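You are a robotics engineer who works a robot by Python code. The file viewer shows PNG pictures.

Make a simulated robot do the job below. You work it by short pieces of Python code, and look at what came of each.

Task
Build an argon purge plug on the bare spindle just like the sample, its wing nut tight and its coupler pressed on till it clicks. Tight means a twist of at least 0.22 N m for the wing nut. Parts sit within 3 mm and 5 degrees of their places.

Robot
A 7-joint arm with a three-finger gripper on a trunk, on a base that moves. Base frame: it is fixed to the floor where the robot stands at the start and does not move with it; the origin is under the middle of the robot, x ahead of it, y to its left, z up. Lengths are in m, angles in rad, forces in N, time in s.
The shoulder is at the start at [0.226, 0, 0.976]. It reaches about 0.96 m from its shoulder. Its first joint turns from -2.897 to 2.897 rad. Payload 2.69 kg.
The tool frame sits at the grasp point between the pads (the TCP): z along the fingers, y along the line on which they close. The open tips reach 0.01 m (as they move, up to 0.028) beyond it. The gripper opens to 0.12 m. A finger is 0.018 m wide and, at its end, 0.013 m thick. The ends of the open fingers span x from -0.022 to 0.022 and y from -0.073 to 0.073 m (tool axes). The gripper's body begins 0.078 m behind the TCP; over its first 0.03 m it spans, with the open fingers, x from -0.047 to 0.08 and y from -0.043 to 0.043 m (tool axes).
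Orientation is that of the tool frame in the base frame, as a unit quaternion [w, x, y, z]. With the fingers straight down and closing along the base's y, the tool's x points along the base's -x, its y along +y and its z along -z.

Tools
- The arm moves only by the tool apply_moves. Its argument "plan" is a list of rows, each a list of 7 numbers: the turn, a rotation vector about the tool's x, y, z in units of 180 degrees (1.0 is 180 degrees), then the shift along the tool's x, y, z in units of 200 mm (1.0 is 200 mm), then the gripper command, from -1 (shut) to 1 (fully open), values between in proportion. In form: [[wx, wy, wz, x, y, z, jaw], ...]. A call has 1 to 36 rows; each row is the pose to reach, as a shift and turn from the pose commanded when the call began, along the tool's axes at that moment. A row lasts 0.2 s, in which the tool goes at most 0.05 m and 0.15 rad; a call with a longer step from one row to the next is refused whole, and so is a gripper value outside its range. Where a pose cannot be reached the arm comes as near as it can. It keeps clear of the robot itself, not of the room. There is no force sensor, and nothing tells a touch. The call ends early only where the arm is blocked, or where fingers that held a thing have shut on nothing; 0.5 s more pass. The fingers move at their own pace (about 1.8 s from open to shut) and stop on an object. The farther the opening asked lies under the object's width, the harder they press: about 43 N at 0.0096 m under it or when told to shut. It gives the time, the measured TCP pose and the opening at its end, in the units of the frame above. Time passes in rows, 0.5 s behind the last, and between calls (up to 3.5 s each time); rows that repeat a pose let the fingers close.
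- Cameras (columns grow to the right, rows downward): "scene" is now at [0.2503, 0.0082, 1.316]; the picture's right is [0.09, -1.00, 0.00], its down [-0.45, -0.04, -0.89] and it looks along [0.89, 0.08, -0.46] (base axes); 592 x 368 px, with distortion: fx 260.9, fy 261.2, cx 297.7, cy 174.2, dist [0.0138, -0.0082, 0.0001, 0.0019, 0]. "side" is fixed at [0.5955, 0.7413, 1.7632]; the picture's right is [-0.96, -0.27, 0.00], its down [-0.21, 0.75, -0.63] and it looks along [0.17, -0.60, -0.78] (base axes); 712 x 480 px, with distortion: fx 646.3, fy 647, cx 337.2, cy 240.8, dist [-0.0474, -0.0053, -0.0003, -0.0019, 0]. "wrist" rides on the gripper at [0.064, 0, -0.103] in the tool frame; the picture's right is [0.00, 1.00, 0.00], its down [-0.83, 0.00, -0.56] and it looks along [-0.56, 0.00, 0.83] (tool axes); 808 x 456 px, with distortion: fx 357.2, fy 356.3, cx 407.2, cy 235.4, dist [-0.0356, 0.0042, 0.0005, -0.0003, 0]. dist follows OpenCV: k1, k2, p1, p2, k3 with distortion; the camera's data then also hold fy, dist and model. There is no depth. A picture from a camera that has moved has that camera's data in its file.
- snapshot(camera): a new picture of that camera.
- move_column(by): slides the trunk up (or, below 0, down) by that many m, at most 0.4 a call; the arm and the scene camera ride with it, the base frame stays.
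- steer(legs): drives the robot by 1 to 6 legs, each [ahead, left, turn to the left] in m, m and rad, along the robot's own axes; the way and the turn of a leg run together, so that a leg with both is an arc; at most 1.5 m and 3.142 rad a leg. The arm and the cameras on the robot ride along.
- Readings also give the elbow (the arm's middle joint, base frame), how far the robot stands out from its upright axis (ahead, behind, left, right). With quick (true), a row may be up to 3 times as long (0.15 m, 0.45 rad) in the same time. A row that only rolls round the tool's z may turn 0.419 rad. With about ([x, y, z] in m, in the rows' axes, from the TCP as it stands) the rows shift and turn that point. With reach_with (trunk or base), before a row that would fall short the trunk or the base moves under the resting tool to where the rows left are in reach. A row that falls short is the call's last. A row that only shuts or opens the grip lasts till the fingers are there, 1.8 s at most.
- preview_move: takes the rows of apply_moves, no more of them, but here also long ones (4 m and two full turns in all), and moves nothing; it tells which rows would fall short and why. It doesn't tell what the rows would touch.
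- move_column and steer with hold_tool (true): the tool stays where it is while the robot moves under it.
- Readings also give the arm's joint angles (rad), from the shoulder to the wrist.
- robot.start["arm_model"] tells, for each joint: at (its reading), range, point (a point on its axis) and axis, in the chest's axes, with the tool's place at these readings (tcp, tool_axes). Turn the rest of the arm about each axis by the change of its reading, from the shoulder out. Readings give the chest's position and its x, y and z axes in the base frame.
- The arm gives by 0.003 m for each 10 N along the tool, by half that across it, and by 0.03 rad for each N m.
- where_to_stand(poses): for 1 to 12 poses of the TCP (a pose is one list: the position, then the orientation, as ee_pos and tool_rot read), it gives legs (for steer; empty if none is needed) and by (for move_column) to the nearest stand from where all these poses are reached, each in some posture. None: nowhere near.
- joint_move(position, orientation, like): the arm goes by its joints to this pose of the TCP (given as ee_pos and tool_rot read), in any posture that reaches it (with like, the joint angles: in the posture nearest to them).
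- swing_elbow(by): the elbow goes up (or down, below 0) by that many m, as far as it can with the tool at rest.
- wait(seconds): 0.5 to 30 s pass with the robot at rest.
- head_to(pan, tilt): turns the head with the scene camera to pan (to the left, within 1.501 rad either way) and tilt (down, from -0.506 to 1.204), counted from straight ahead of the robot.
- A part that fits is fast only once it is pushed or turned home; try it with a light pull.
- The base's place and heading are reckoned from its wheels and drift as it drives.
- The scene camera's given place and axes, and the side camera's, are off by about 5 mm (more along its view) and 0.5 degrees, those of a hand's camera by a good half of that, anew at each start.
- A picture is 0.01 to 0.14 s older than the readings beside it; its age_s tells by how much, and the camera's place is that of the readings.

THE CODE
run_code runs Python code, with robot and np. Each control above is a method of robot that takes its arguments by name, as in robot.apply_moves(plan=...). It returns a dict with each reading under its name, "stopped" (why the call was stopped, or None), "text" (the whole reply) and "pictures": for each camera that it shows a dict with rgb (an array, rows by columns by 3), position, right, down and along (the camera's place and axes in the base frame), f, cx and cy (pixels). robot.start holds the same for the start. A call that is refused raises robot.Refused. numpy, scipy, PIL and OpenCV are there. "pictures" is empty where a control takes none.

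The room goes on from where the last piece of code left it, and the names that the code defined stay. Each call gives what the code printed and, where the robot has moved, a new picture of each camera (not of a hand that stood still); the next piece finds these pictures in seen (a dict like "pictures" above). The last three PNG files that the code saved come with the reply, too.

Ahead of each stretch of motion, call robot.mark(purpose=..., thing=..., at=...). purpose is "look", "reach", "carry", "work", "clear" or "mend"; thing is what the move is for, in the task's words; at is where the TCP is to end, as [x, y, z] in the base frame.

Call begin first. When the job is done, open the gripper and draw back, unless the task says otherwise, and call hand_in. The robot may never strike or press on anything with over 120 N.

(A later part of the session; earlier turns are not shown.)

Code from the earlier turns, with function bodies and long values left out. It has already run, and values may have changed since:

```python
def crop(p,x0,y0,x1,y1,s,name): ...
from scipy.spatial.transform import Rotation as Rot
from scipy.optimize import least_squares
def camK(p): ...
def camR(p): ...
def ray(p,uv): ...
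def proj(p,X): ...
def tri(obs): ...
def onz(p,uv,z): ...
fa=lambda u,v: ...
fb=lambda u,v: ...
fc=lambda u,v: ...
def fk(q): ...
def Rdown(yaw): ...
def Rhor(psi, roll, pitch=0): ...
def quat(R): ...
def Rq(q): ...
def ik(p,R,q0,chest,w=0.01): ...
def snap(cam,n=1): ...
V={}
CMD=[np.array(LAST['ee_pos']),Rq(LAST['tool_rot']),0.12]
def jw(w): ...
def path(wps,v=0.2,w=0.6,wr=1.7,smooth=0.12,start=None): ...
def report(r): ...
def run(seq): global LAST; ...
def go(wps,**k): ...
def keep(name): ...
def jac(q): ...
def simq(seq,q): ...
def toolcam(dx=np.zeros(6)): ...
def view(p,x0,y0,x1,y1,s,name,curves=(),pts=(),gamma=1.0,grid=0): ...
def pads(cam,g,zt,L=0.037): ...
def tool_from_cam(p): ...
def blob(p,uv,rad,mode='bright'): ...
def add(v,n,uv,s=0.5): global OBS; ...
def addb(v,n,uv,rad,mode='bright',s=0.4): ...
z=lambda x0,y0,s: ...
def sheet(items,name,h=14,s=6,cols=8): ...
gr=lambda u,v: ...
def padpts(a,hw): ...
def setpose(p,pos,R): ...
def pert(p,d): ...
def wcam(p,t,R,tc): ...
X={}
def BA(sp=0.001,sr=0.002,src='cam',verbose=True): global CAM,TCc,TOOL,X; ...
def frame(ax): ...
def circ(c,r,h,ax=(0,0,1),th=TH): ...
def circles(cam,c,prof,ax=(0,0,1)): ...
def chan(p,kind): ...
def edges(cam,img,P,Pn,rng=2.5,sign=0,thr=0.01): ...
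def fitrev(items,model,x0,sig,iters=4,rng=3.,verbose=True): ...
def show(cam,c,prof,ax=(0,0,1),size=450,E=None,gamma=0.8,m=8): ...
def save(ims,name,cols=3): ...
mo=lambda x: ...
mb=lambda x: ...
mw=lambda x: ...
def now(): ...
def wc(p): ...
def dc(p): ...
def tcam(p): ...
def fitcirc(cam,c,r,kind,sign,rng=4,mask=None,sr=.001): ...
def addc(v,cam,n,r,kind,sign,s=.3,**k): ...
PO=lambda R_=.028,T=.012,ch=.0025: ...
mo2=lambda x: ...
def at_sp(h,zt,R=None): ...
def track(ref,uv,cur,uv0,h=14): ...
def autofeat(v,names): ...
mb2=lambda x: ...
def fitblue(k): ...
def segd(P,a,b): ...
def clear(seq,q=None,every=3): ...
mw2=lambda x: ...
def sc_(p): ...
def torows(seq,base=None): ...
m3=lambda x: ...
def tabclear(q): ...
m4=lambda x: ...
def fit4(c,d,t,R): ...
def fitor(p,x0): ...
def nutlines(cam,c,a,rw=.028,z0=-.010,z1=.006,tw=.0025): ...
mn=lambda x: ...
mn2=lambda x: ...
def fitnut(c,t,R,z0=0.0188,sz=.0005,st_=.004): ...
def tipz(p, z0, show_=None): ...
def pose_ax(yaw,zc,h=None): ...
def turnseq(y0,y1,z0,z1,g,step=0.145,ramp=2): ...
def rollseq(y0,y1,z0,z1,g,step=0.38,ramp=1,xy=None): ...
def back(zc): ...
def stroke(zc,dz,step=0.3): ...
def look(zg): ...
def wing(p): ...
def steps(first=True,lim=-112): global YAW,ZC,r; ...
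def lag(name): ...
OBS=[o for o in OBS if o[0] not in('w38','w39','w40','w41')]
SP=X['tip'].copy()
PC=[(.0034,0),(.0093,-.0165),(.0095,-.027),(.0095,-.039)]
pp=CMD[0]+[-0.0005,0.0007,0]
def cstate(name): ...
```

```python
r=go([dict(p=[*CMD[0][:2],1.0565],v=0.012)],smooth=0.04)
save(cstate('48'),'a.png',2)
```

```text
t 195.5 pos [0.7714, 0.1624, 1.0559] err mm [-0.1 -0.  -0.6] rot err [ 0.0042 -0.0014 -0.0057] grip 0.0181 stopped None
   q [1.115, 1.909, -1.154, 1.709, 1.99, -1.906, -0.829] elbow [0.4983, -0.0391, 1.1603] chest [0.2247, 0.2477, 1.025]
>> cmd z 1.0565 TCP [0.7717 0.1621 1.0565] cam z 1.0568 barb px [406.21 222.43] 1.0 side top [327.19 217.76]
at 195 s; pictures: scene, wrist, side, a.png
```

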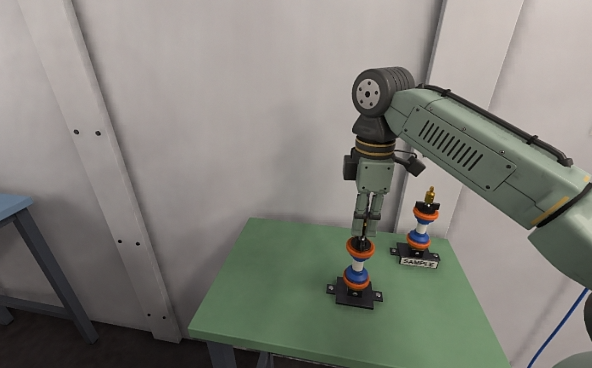

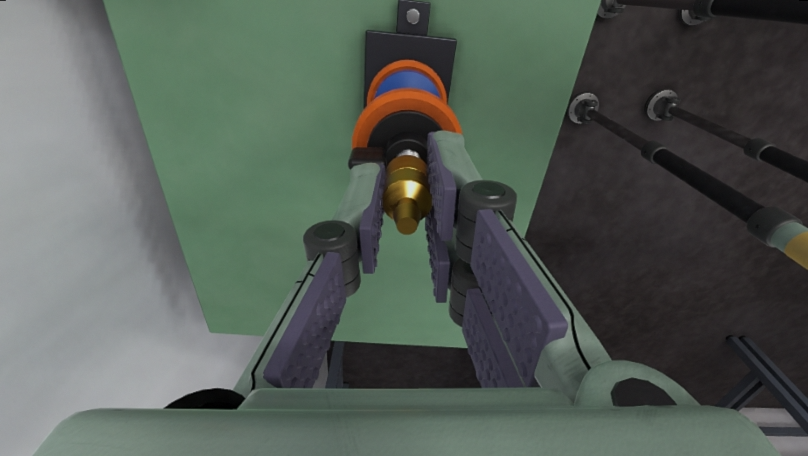

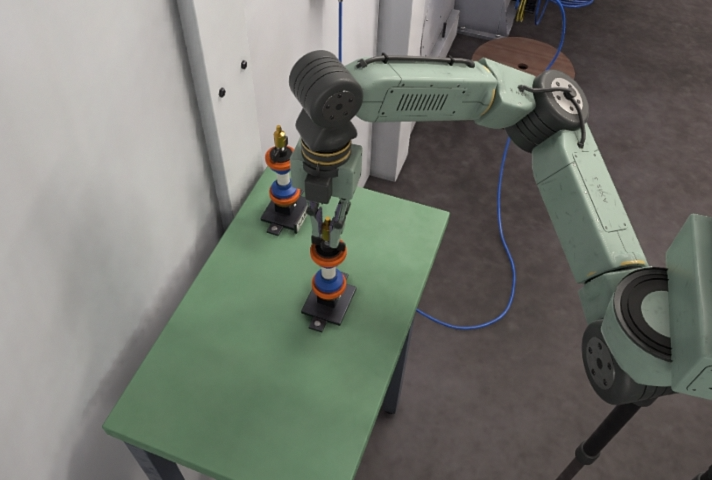

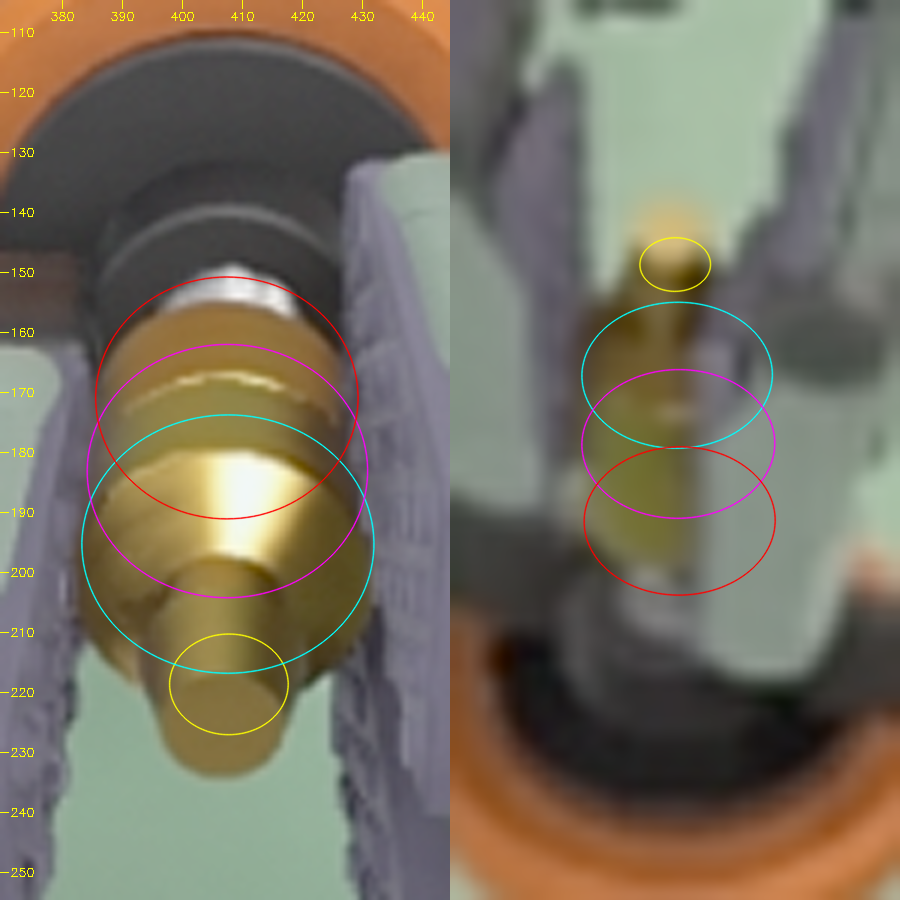

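```python
robot.mark(purpose='mend',thing='coupler',at=[0.7714,0.1622,1.070])
r=go([dict(p=[*CMD[0][:2],1.071],v=0.025)],smooth=0.07)
_=cstate('49')
robot.mark(purpose='work',thing='coupler',at=[0.7714,0.1622,1.052])
r=go([dict(p=[*CMD[0][:2],1.056],v=0.018),dict(p=[*CMD[0][:2],1.040],v=0.012)],smooth=0.07)
save(cstate('50'),'a.png',2)
```

```text
t 196.8 pos [0.7722, 0.1635, 1.0706] err mm [ 0.7  1.1 -0.4] rot err [ 0.0042 -0.0014 -0.0057] grip 0.0181 stopped None
   q [1.107, 1.925, -1.136, 1.677, 2.002, -1.93, -0.836] elbow [0.503, -0.0347, 1.1643] chest [0.2246, 0.2477, 1.025]
>> cmd z 1.071 TCP [0.7717 0.1618 1.0705] cam z 1.0703 barb px [406.09 222.44] 1.0 side top [327.28 210.89]
t 199.6 pos [0.7712, 0.1625, 1.052] err mm [-0.3  0.1 12. ] rot err [ 0.0014 -0.0156 -0.0028] grip 0.0181 stopped None
   q [1.122, 1.901, -1.159, 1.726, 1.976, -1.892, -0.826] elbow [0.5, -0.0422, 1.1572] chest [0.2253, 0.2487, 1.0257]
>> cmd z 1.04 TCP [0.7712 0.162  1.0515] cam z 1.0513 barb px [405.77 223.38] 1.0 side top [327.47 219.68]
at 200 s; pictures: scene, wrist, side, a.png
```

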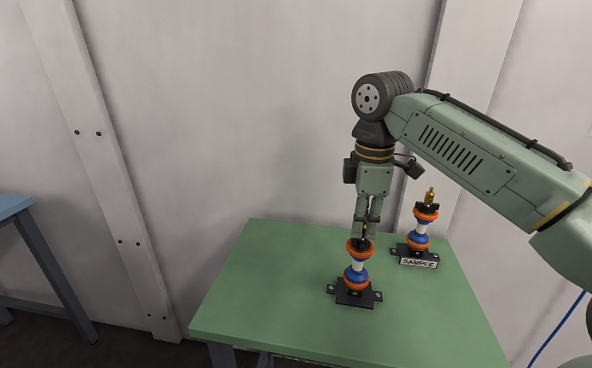

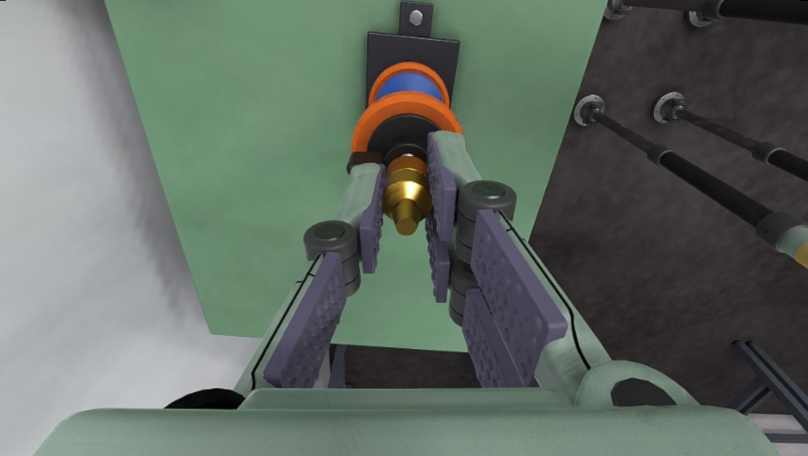

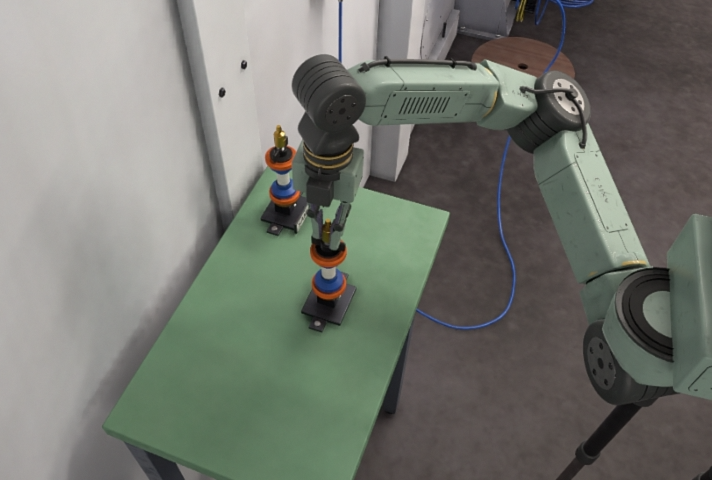

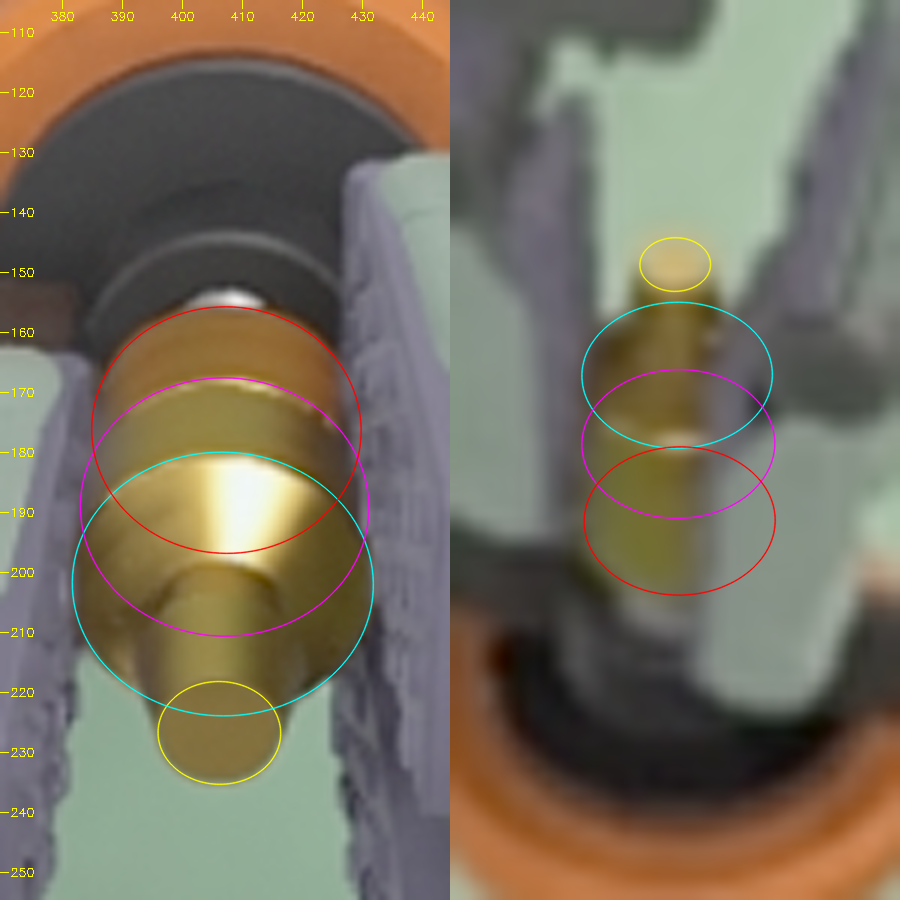

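```python
r=go([dict(p=[*CMD[0][:2],1.0505],v=0.015),dict(p=[*CMD[0][:2],1.0535],v=0.007)],smooth=0.07)
save(cstate('51'),'a.png',2)
```

```text
t 201.3 pos [0.7714, 0.1624, 1.052] err mm [-0.1 -0.  -1.5] rot err [ 0.0042 -0.0071 -0.0057] grip 0.0181 stopped None
   q [1.121, 1.901, -1.154, 1.723, 1.979, -1.899, -0.824] elbow [0.4985, -0.043, 1.1554] chest [0.2249, 0.2482, 1.0248]
>> cmd z 1.0535 TCP [0.7714 0.162  1.0511] cam z 1.0512 barb px [406.13 223.52] 1.0 side top [327.59 219.71]
at 201 s; pictures: scene, wrist, side, a.png
```

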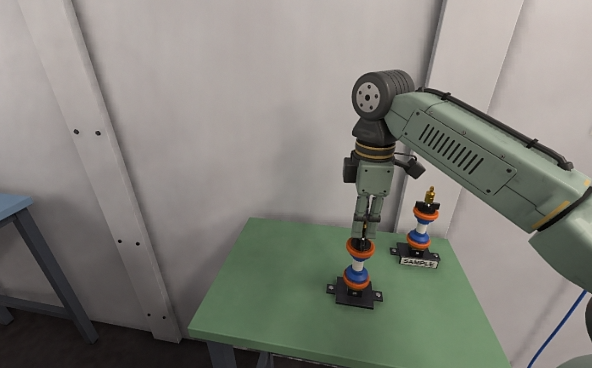

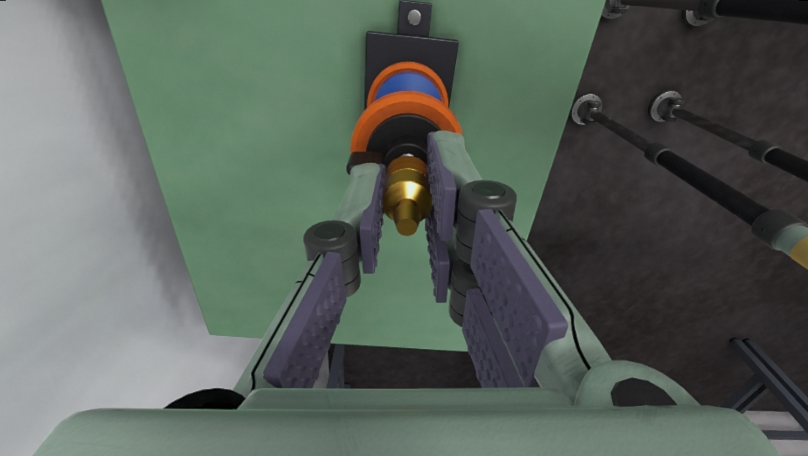

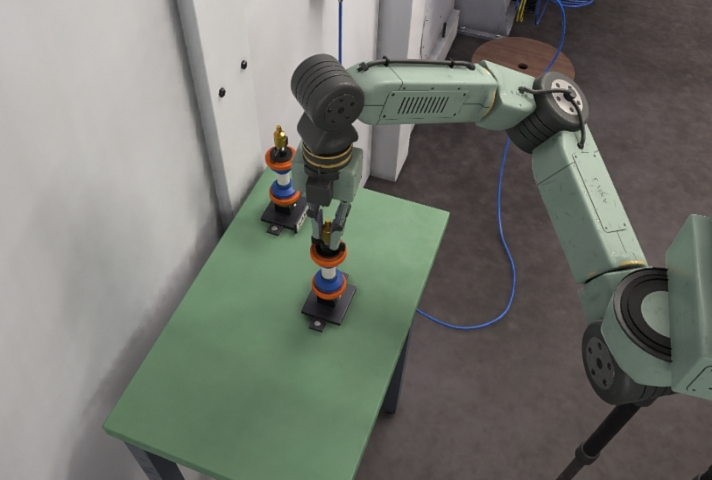

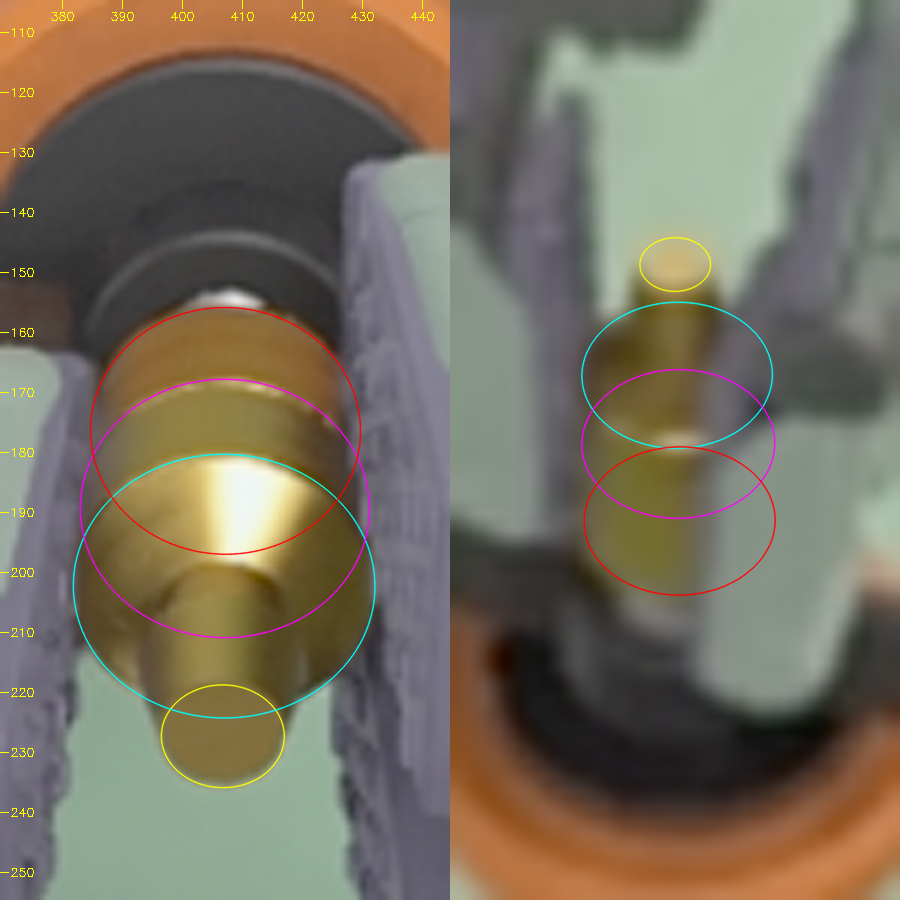

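```python
robot.mark(purpose='clear',thing='coupler',at=[0.68,0.03,1.11])
r=run([(CMD[0],CMD[1],0.05)])
pw=snap('wrist',2);pd=snap('side',3)
print('hand shift in side px',track(V['d51'],(322,186),pd,(322,186),h=16))
print('nut edge in wrist px',track(V['w51'],(406,110),pw,(406,110),h=20))
save(cstate('52'),'a.png',2)
```

```text
t 202.3 pos [0.7717, 0.1632, 1.0542] err mm [0.2 0.8 0.7] rot err [ 0.0028 -0.     -0.0057] grip 0.0497 stopped None
   q [1.114, 1.904, -1.155, 1.71, 1.986, -1.908, -0.827] elbow [0.5014, -0.0379, 1.1548] chest [0.2248, 0.2482, 1.025]
hand shift in side px (array([321.0754, 184.5413]), 0.9931426278188329)
nut edge in wrist px (array([405.1226, 108.5931]), 0.9984899893778225)
>> cmd z 1.0535 TCP [0.7715 0.1619 1.0542] cam z 1.0551 barb px [407.11 220.9 ] 0.96 side top [327.56 219.87]
at 202 s; pictures: scene, wrist, side, a.png
```

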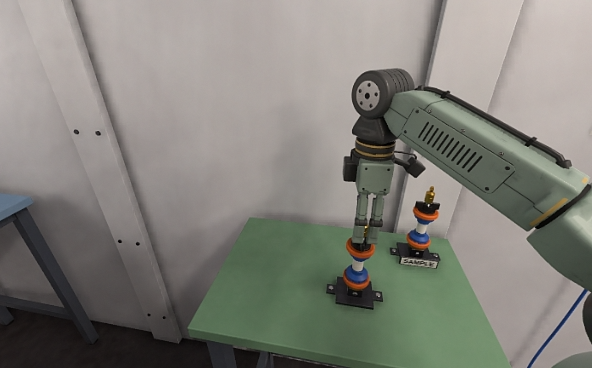

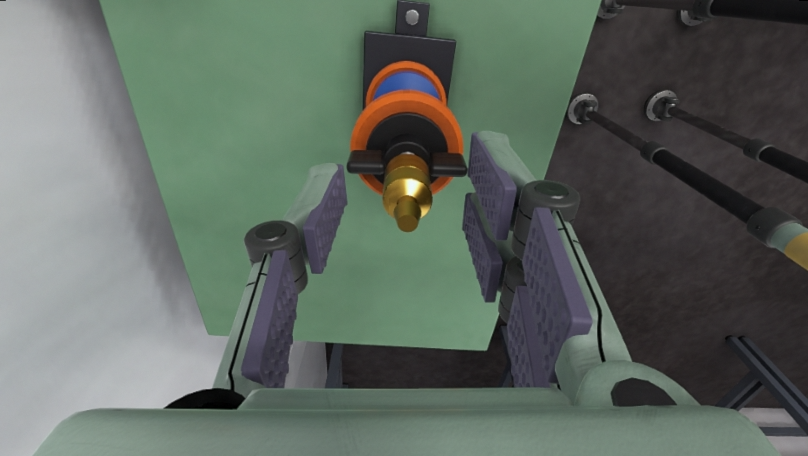

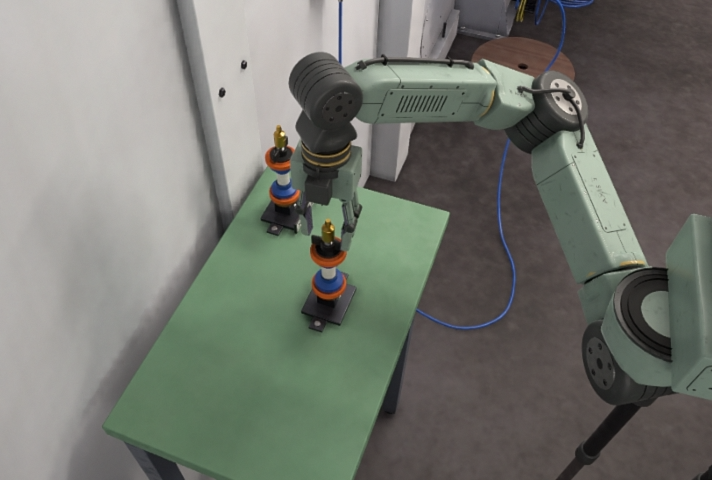

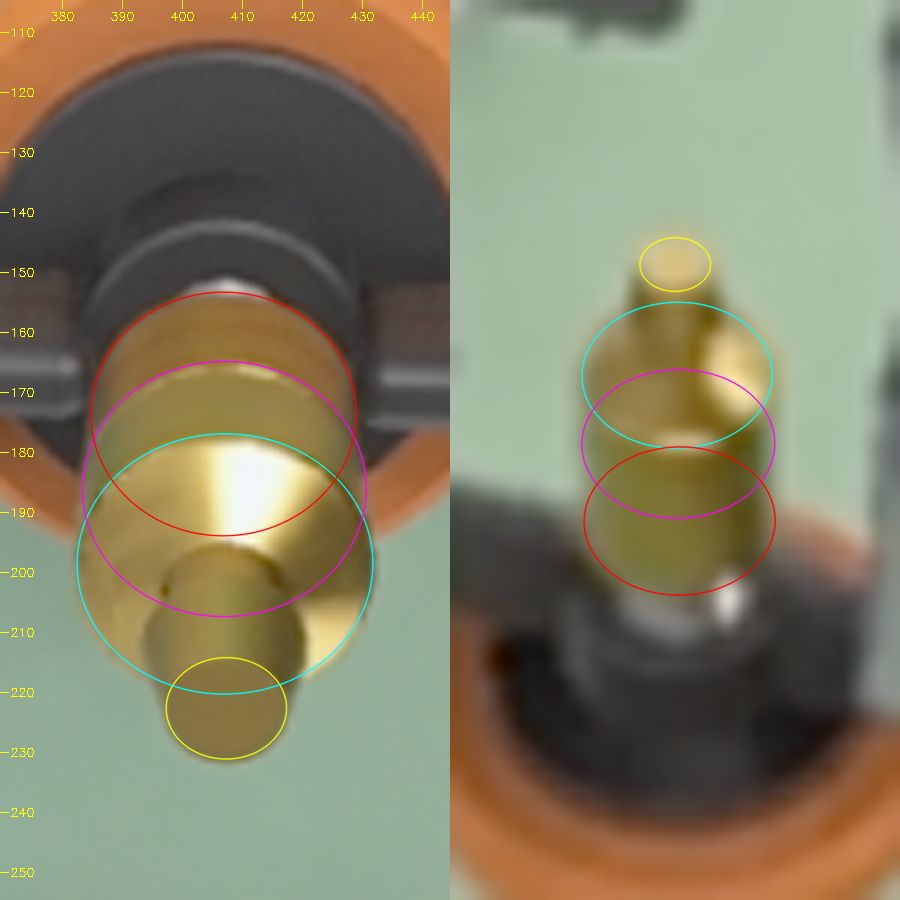

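```python
sq=path([dict(p=[.770,.125,1.088],v=.1,g=0.075),dict(p=[.66,-.01,1.09],g=0.12,v=.17)],smooth=0.12)
print(robot.preview_move(plan=torows(sq))['text'])
r=run(sq)
pd=snap('side',3);ps=snap('scene',3);d=dc(pd)
prof=[(.028,.903),(.023,.914),(.014,.928),(.011,.958),(.028,.9895),(.0196,.9955),(.0095,1.0178),(.0034,1.0568)]
a=view(d,252,118,312,222,9,None,circles(d,[*X['samp_top'][:2],0],prof),gamma=.7);b=view(d,298,206,358,310,9,None,circles(d,[*SP[:2],0],prof),gamma=.7)
save([a,b],'a.png',2);view(ps,315,175,455,320,7,'b.png',gamma=.8)
print('sample shift px',track(V['d0'],(282,160),pd,(282,160),h=25))
```

```text
every row is in reach
t 204.8 pos [0.6573, -0.0083, 1.089] err mm [-2.7  1.7 -1. ] rot err [ 0.0042 -0.0014 -0.0028] grip 0.1201 stopped None
   q [1.625, 1.948, -1.066, 1.747, 2.07, -1.955, -1.248] elbow [0.3383, -0.0846, 1.1733] chest [0.2247, 0.2483, 1.025]
sample shift px (array([282.0765, 160.0067]), 0.9961269116957161)
at 205 s; pictures: scene, wrist, side, a.png, b.png
```

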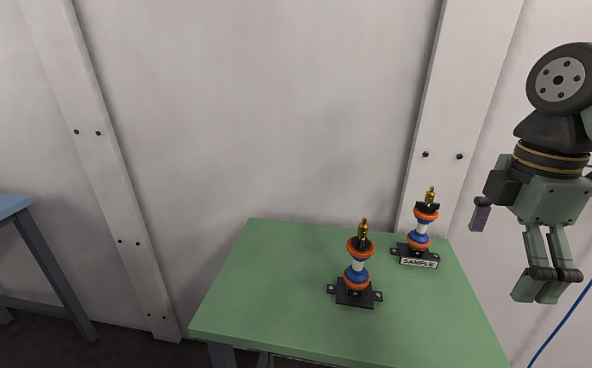

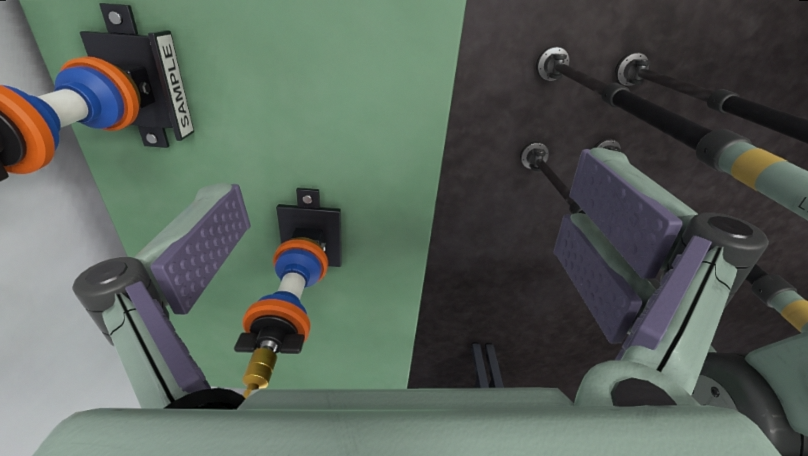

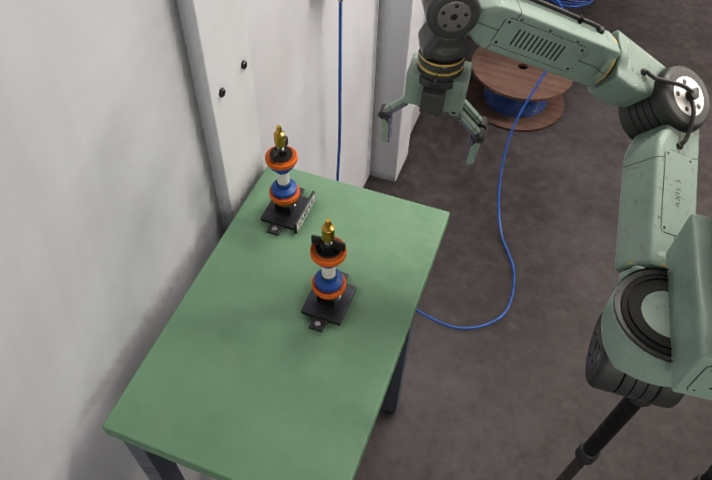

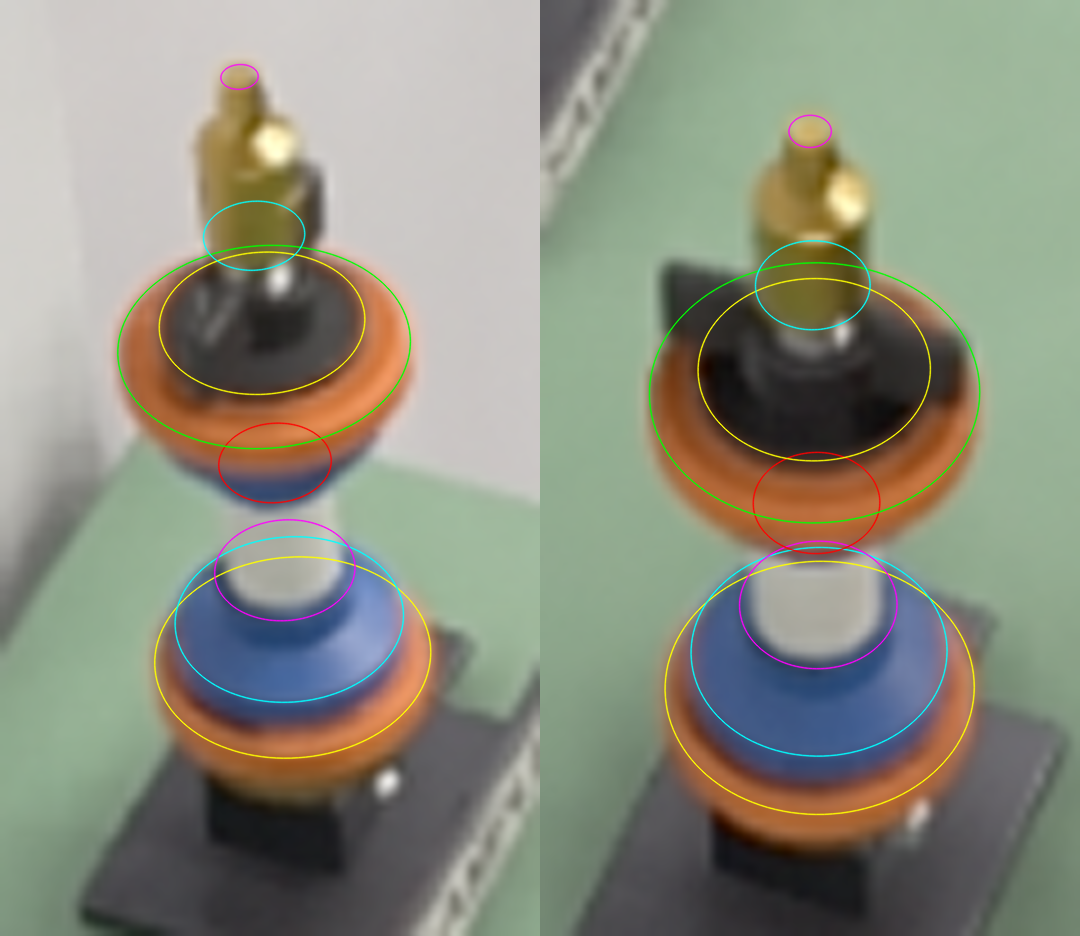

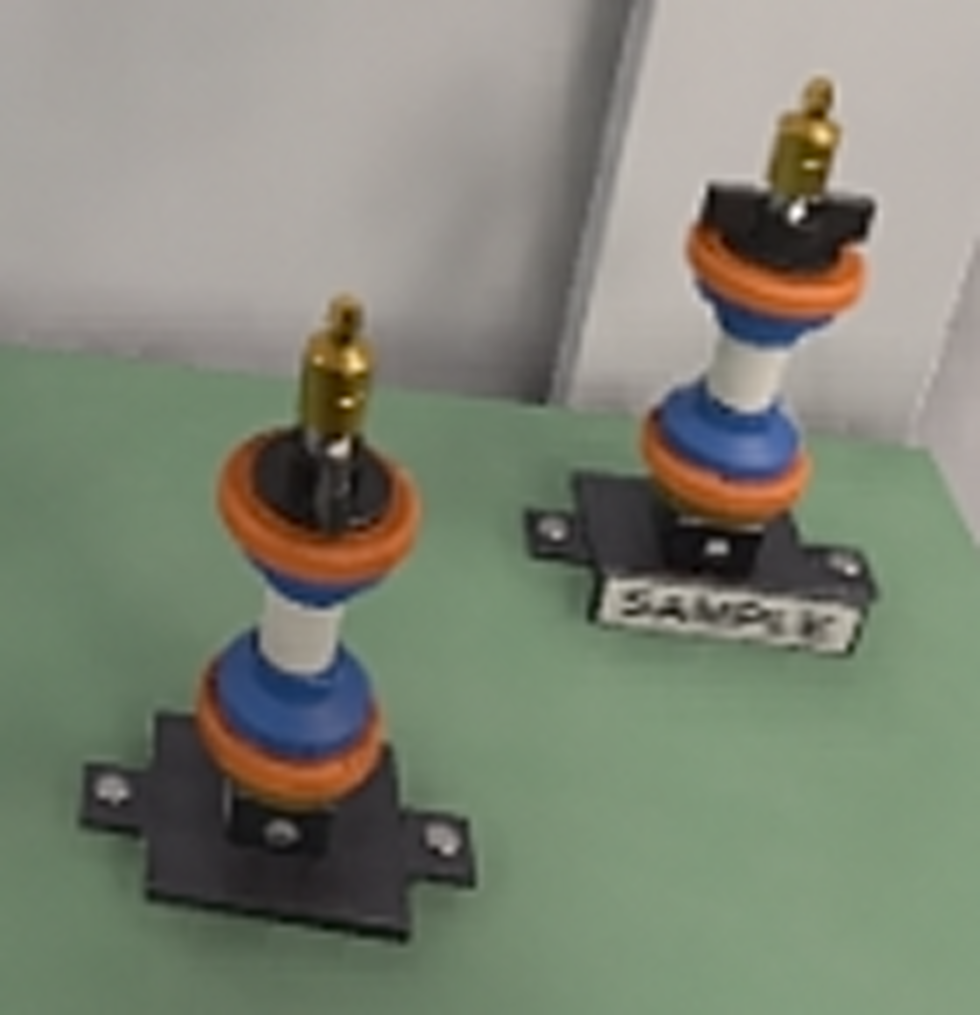

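Request:
hand_in()

```text
Handed in.
```

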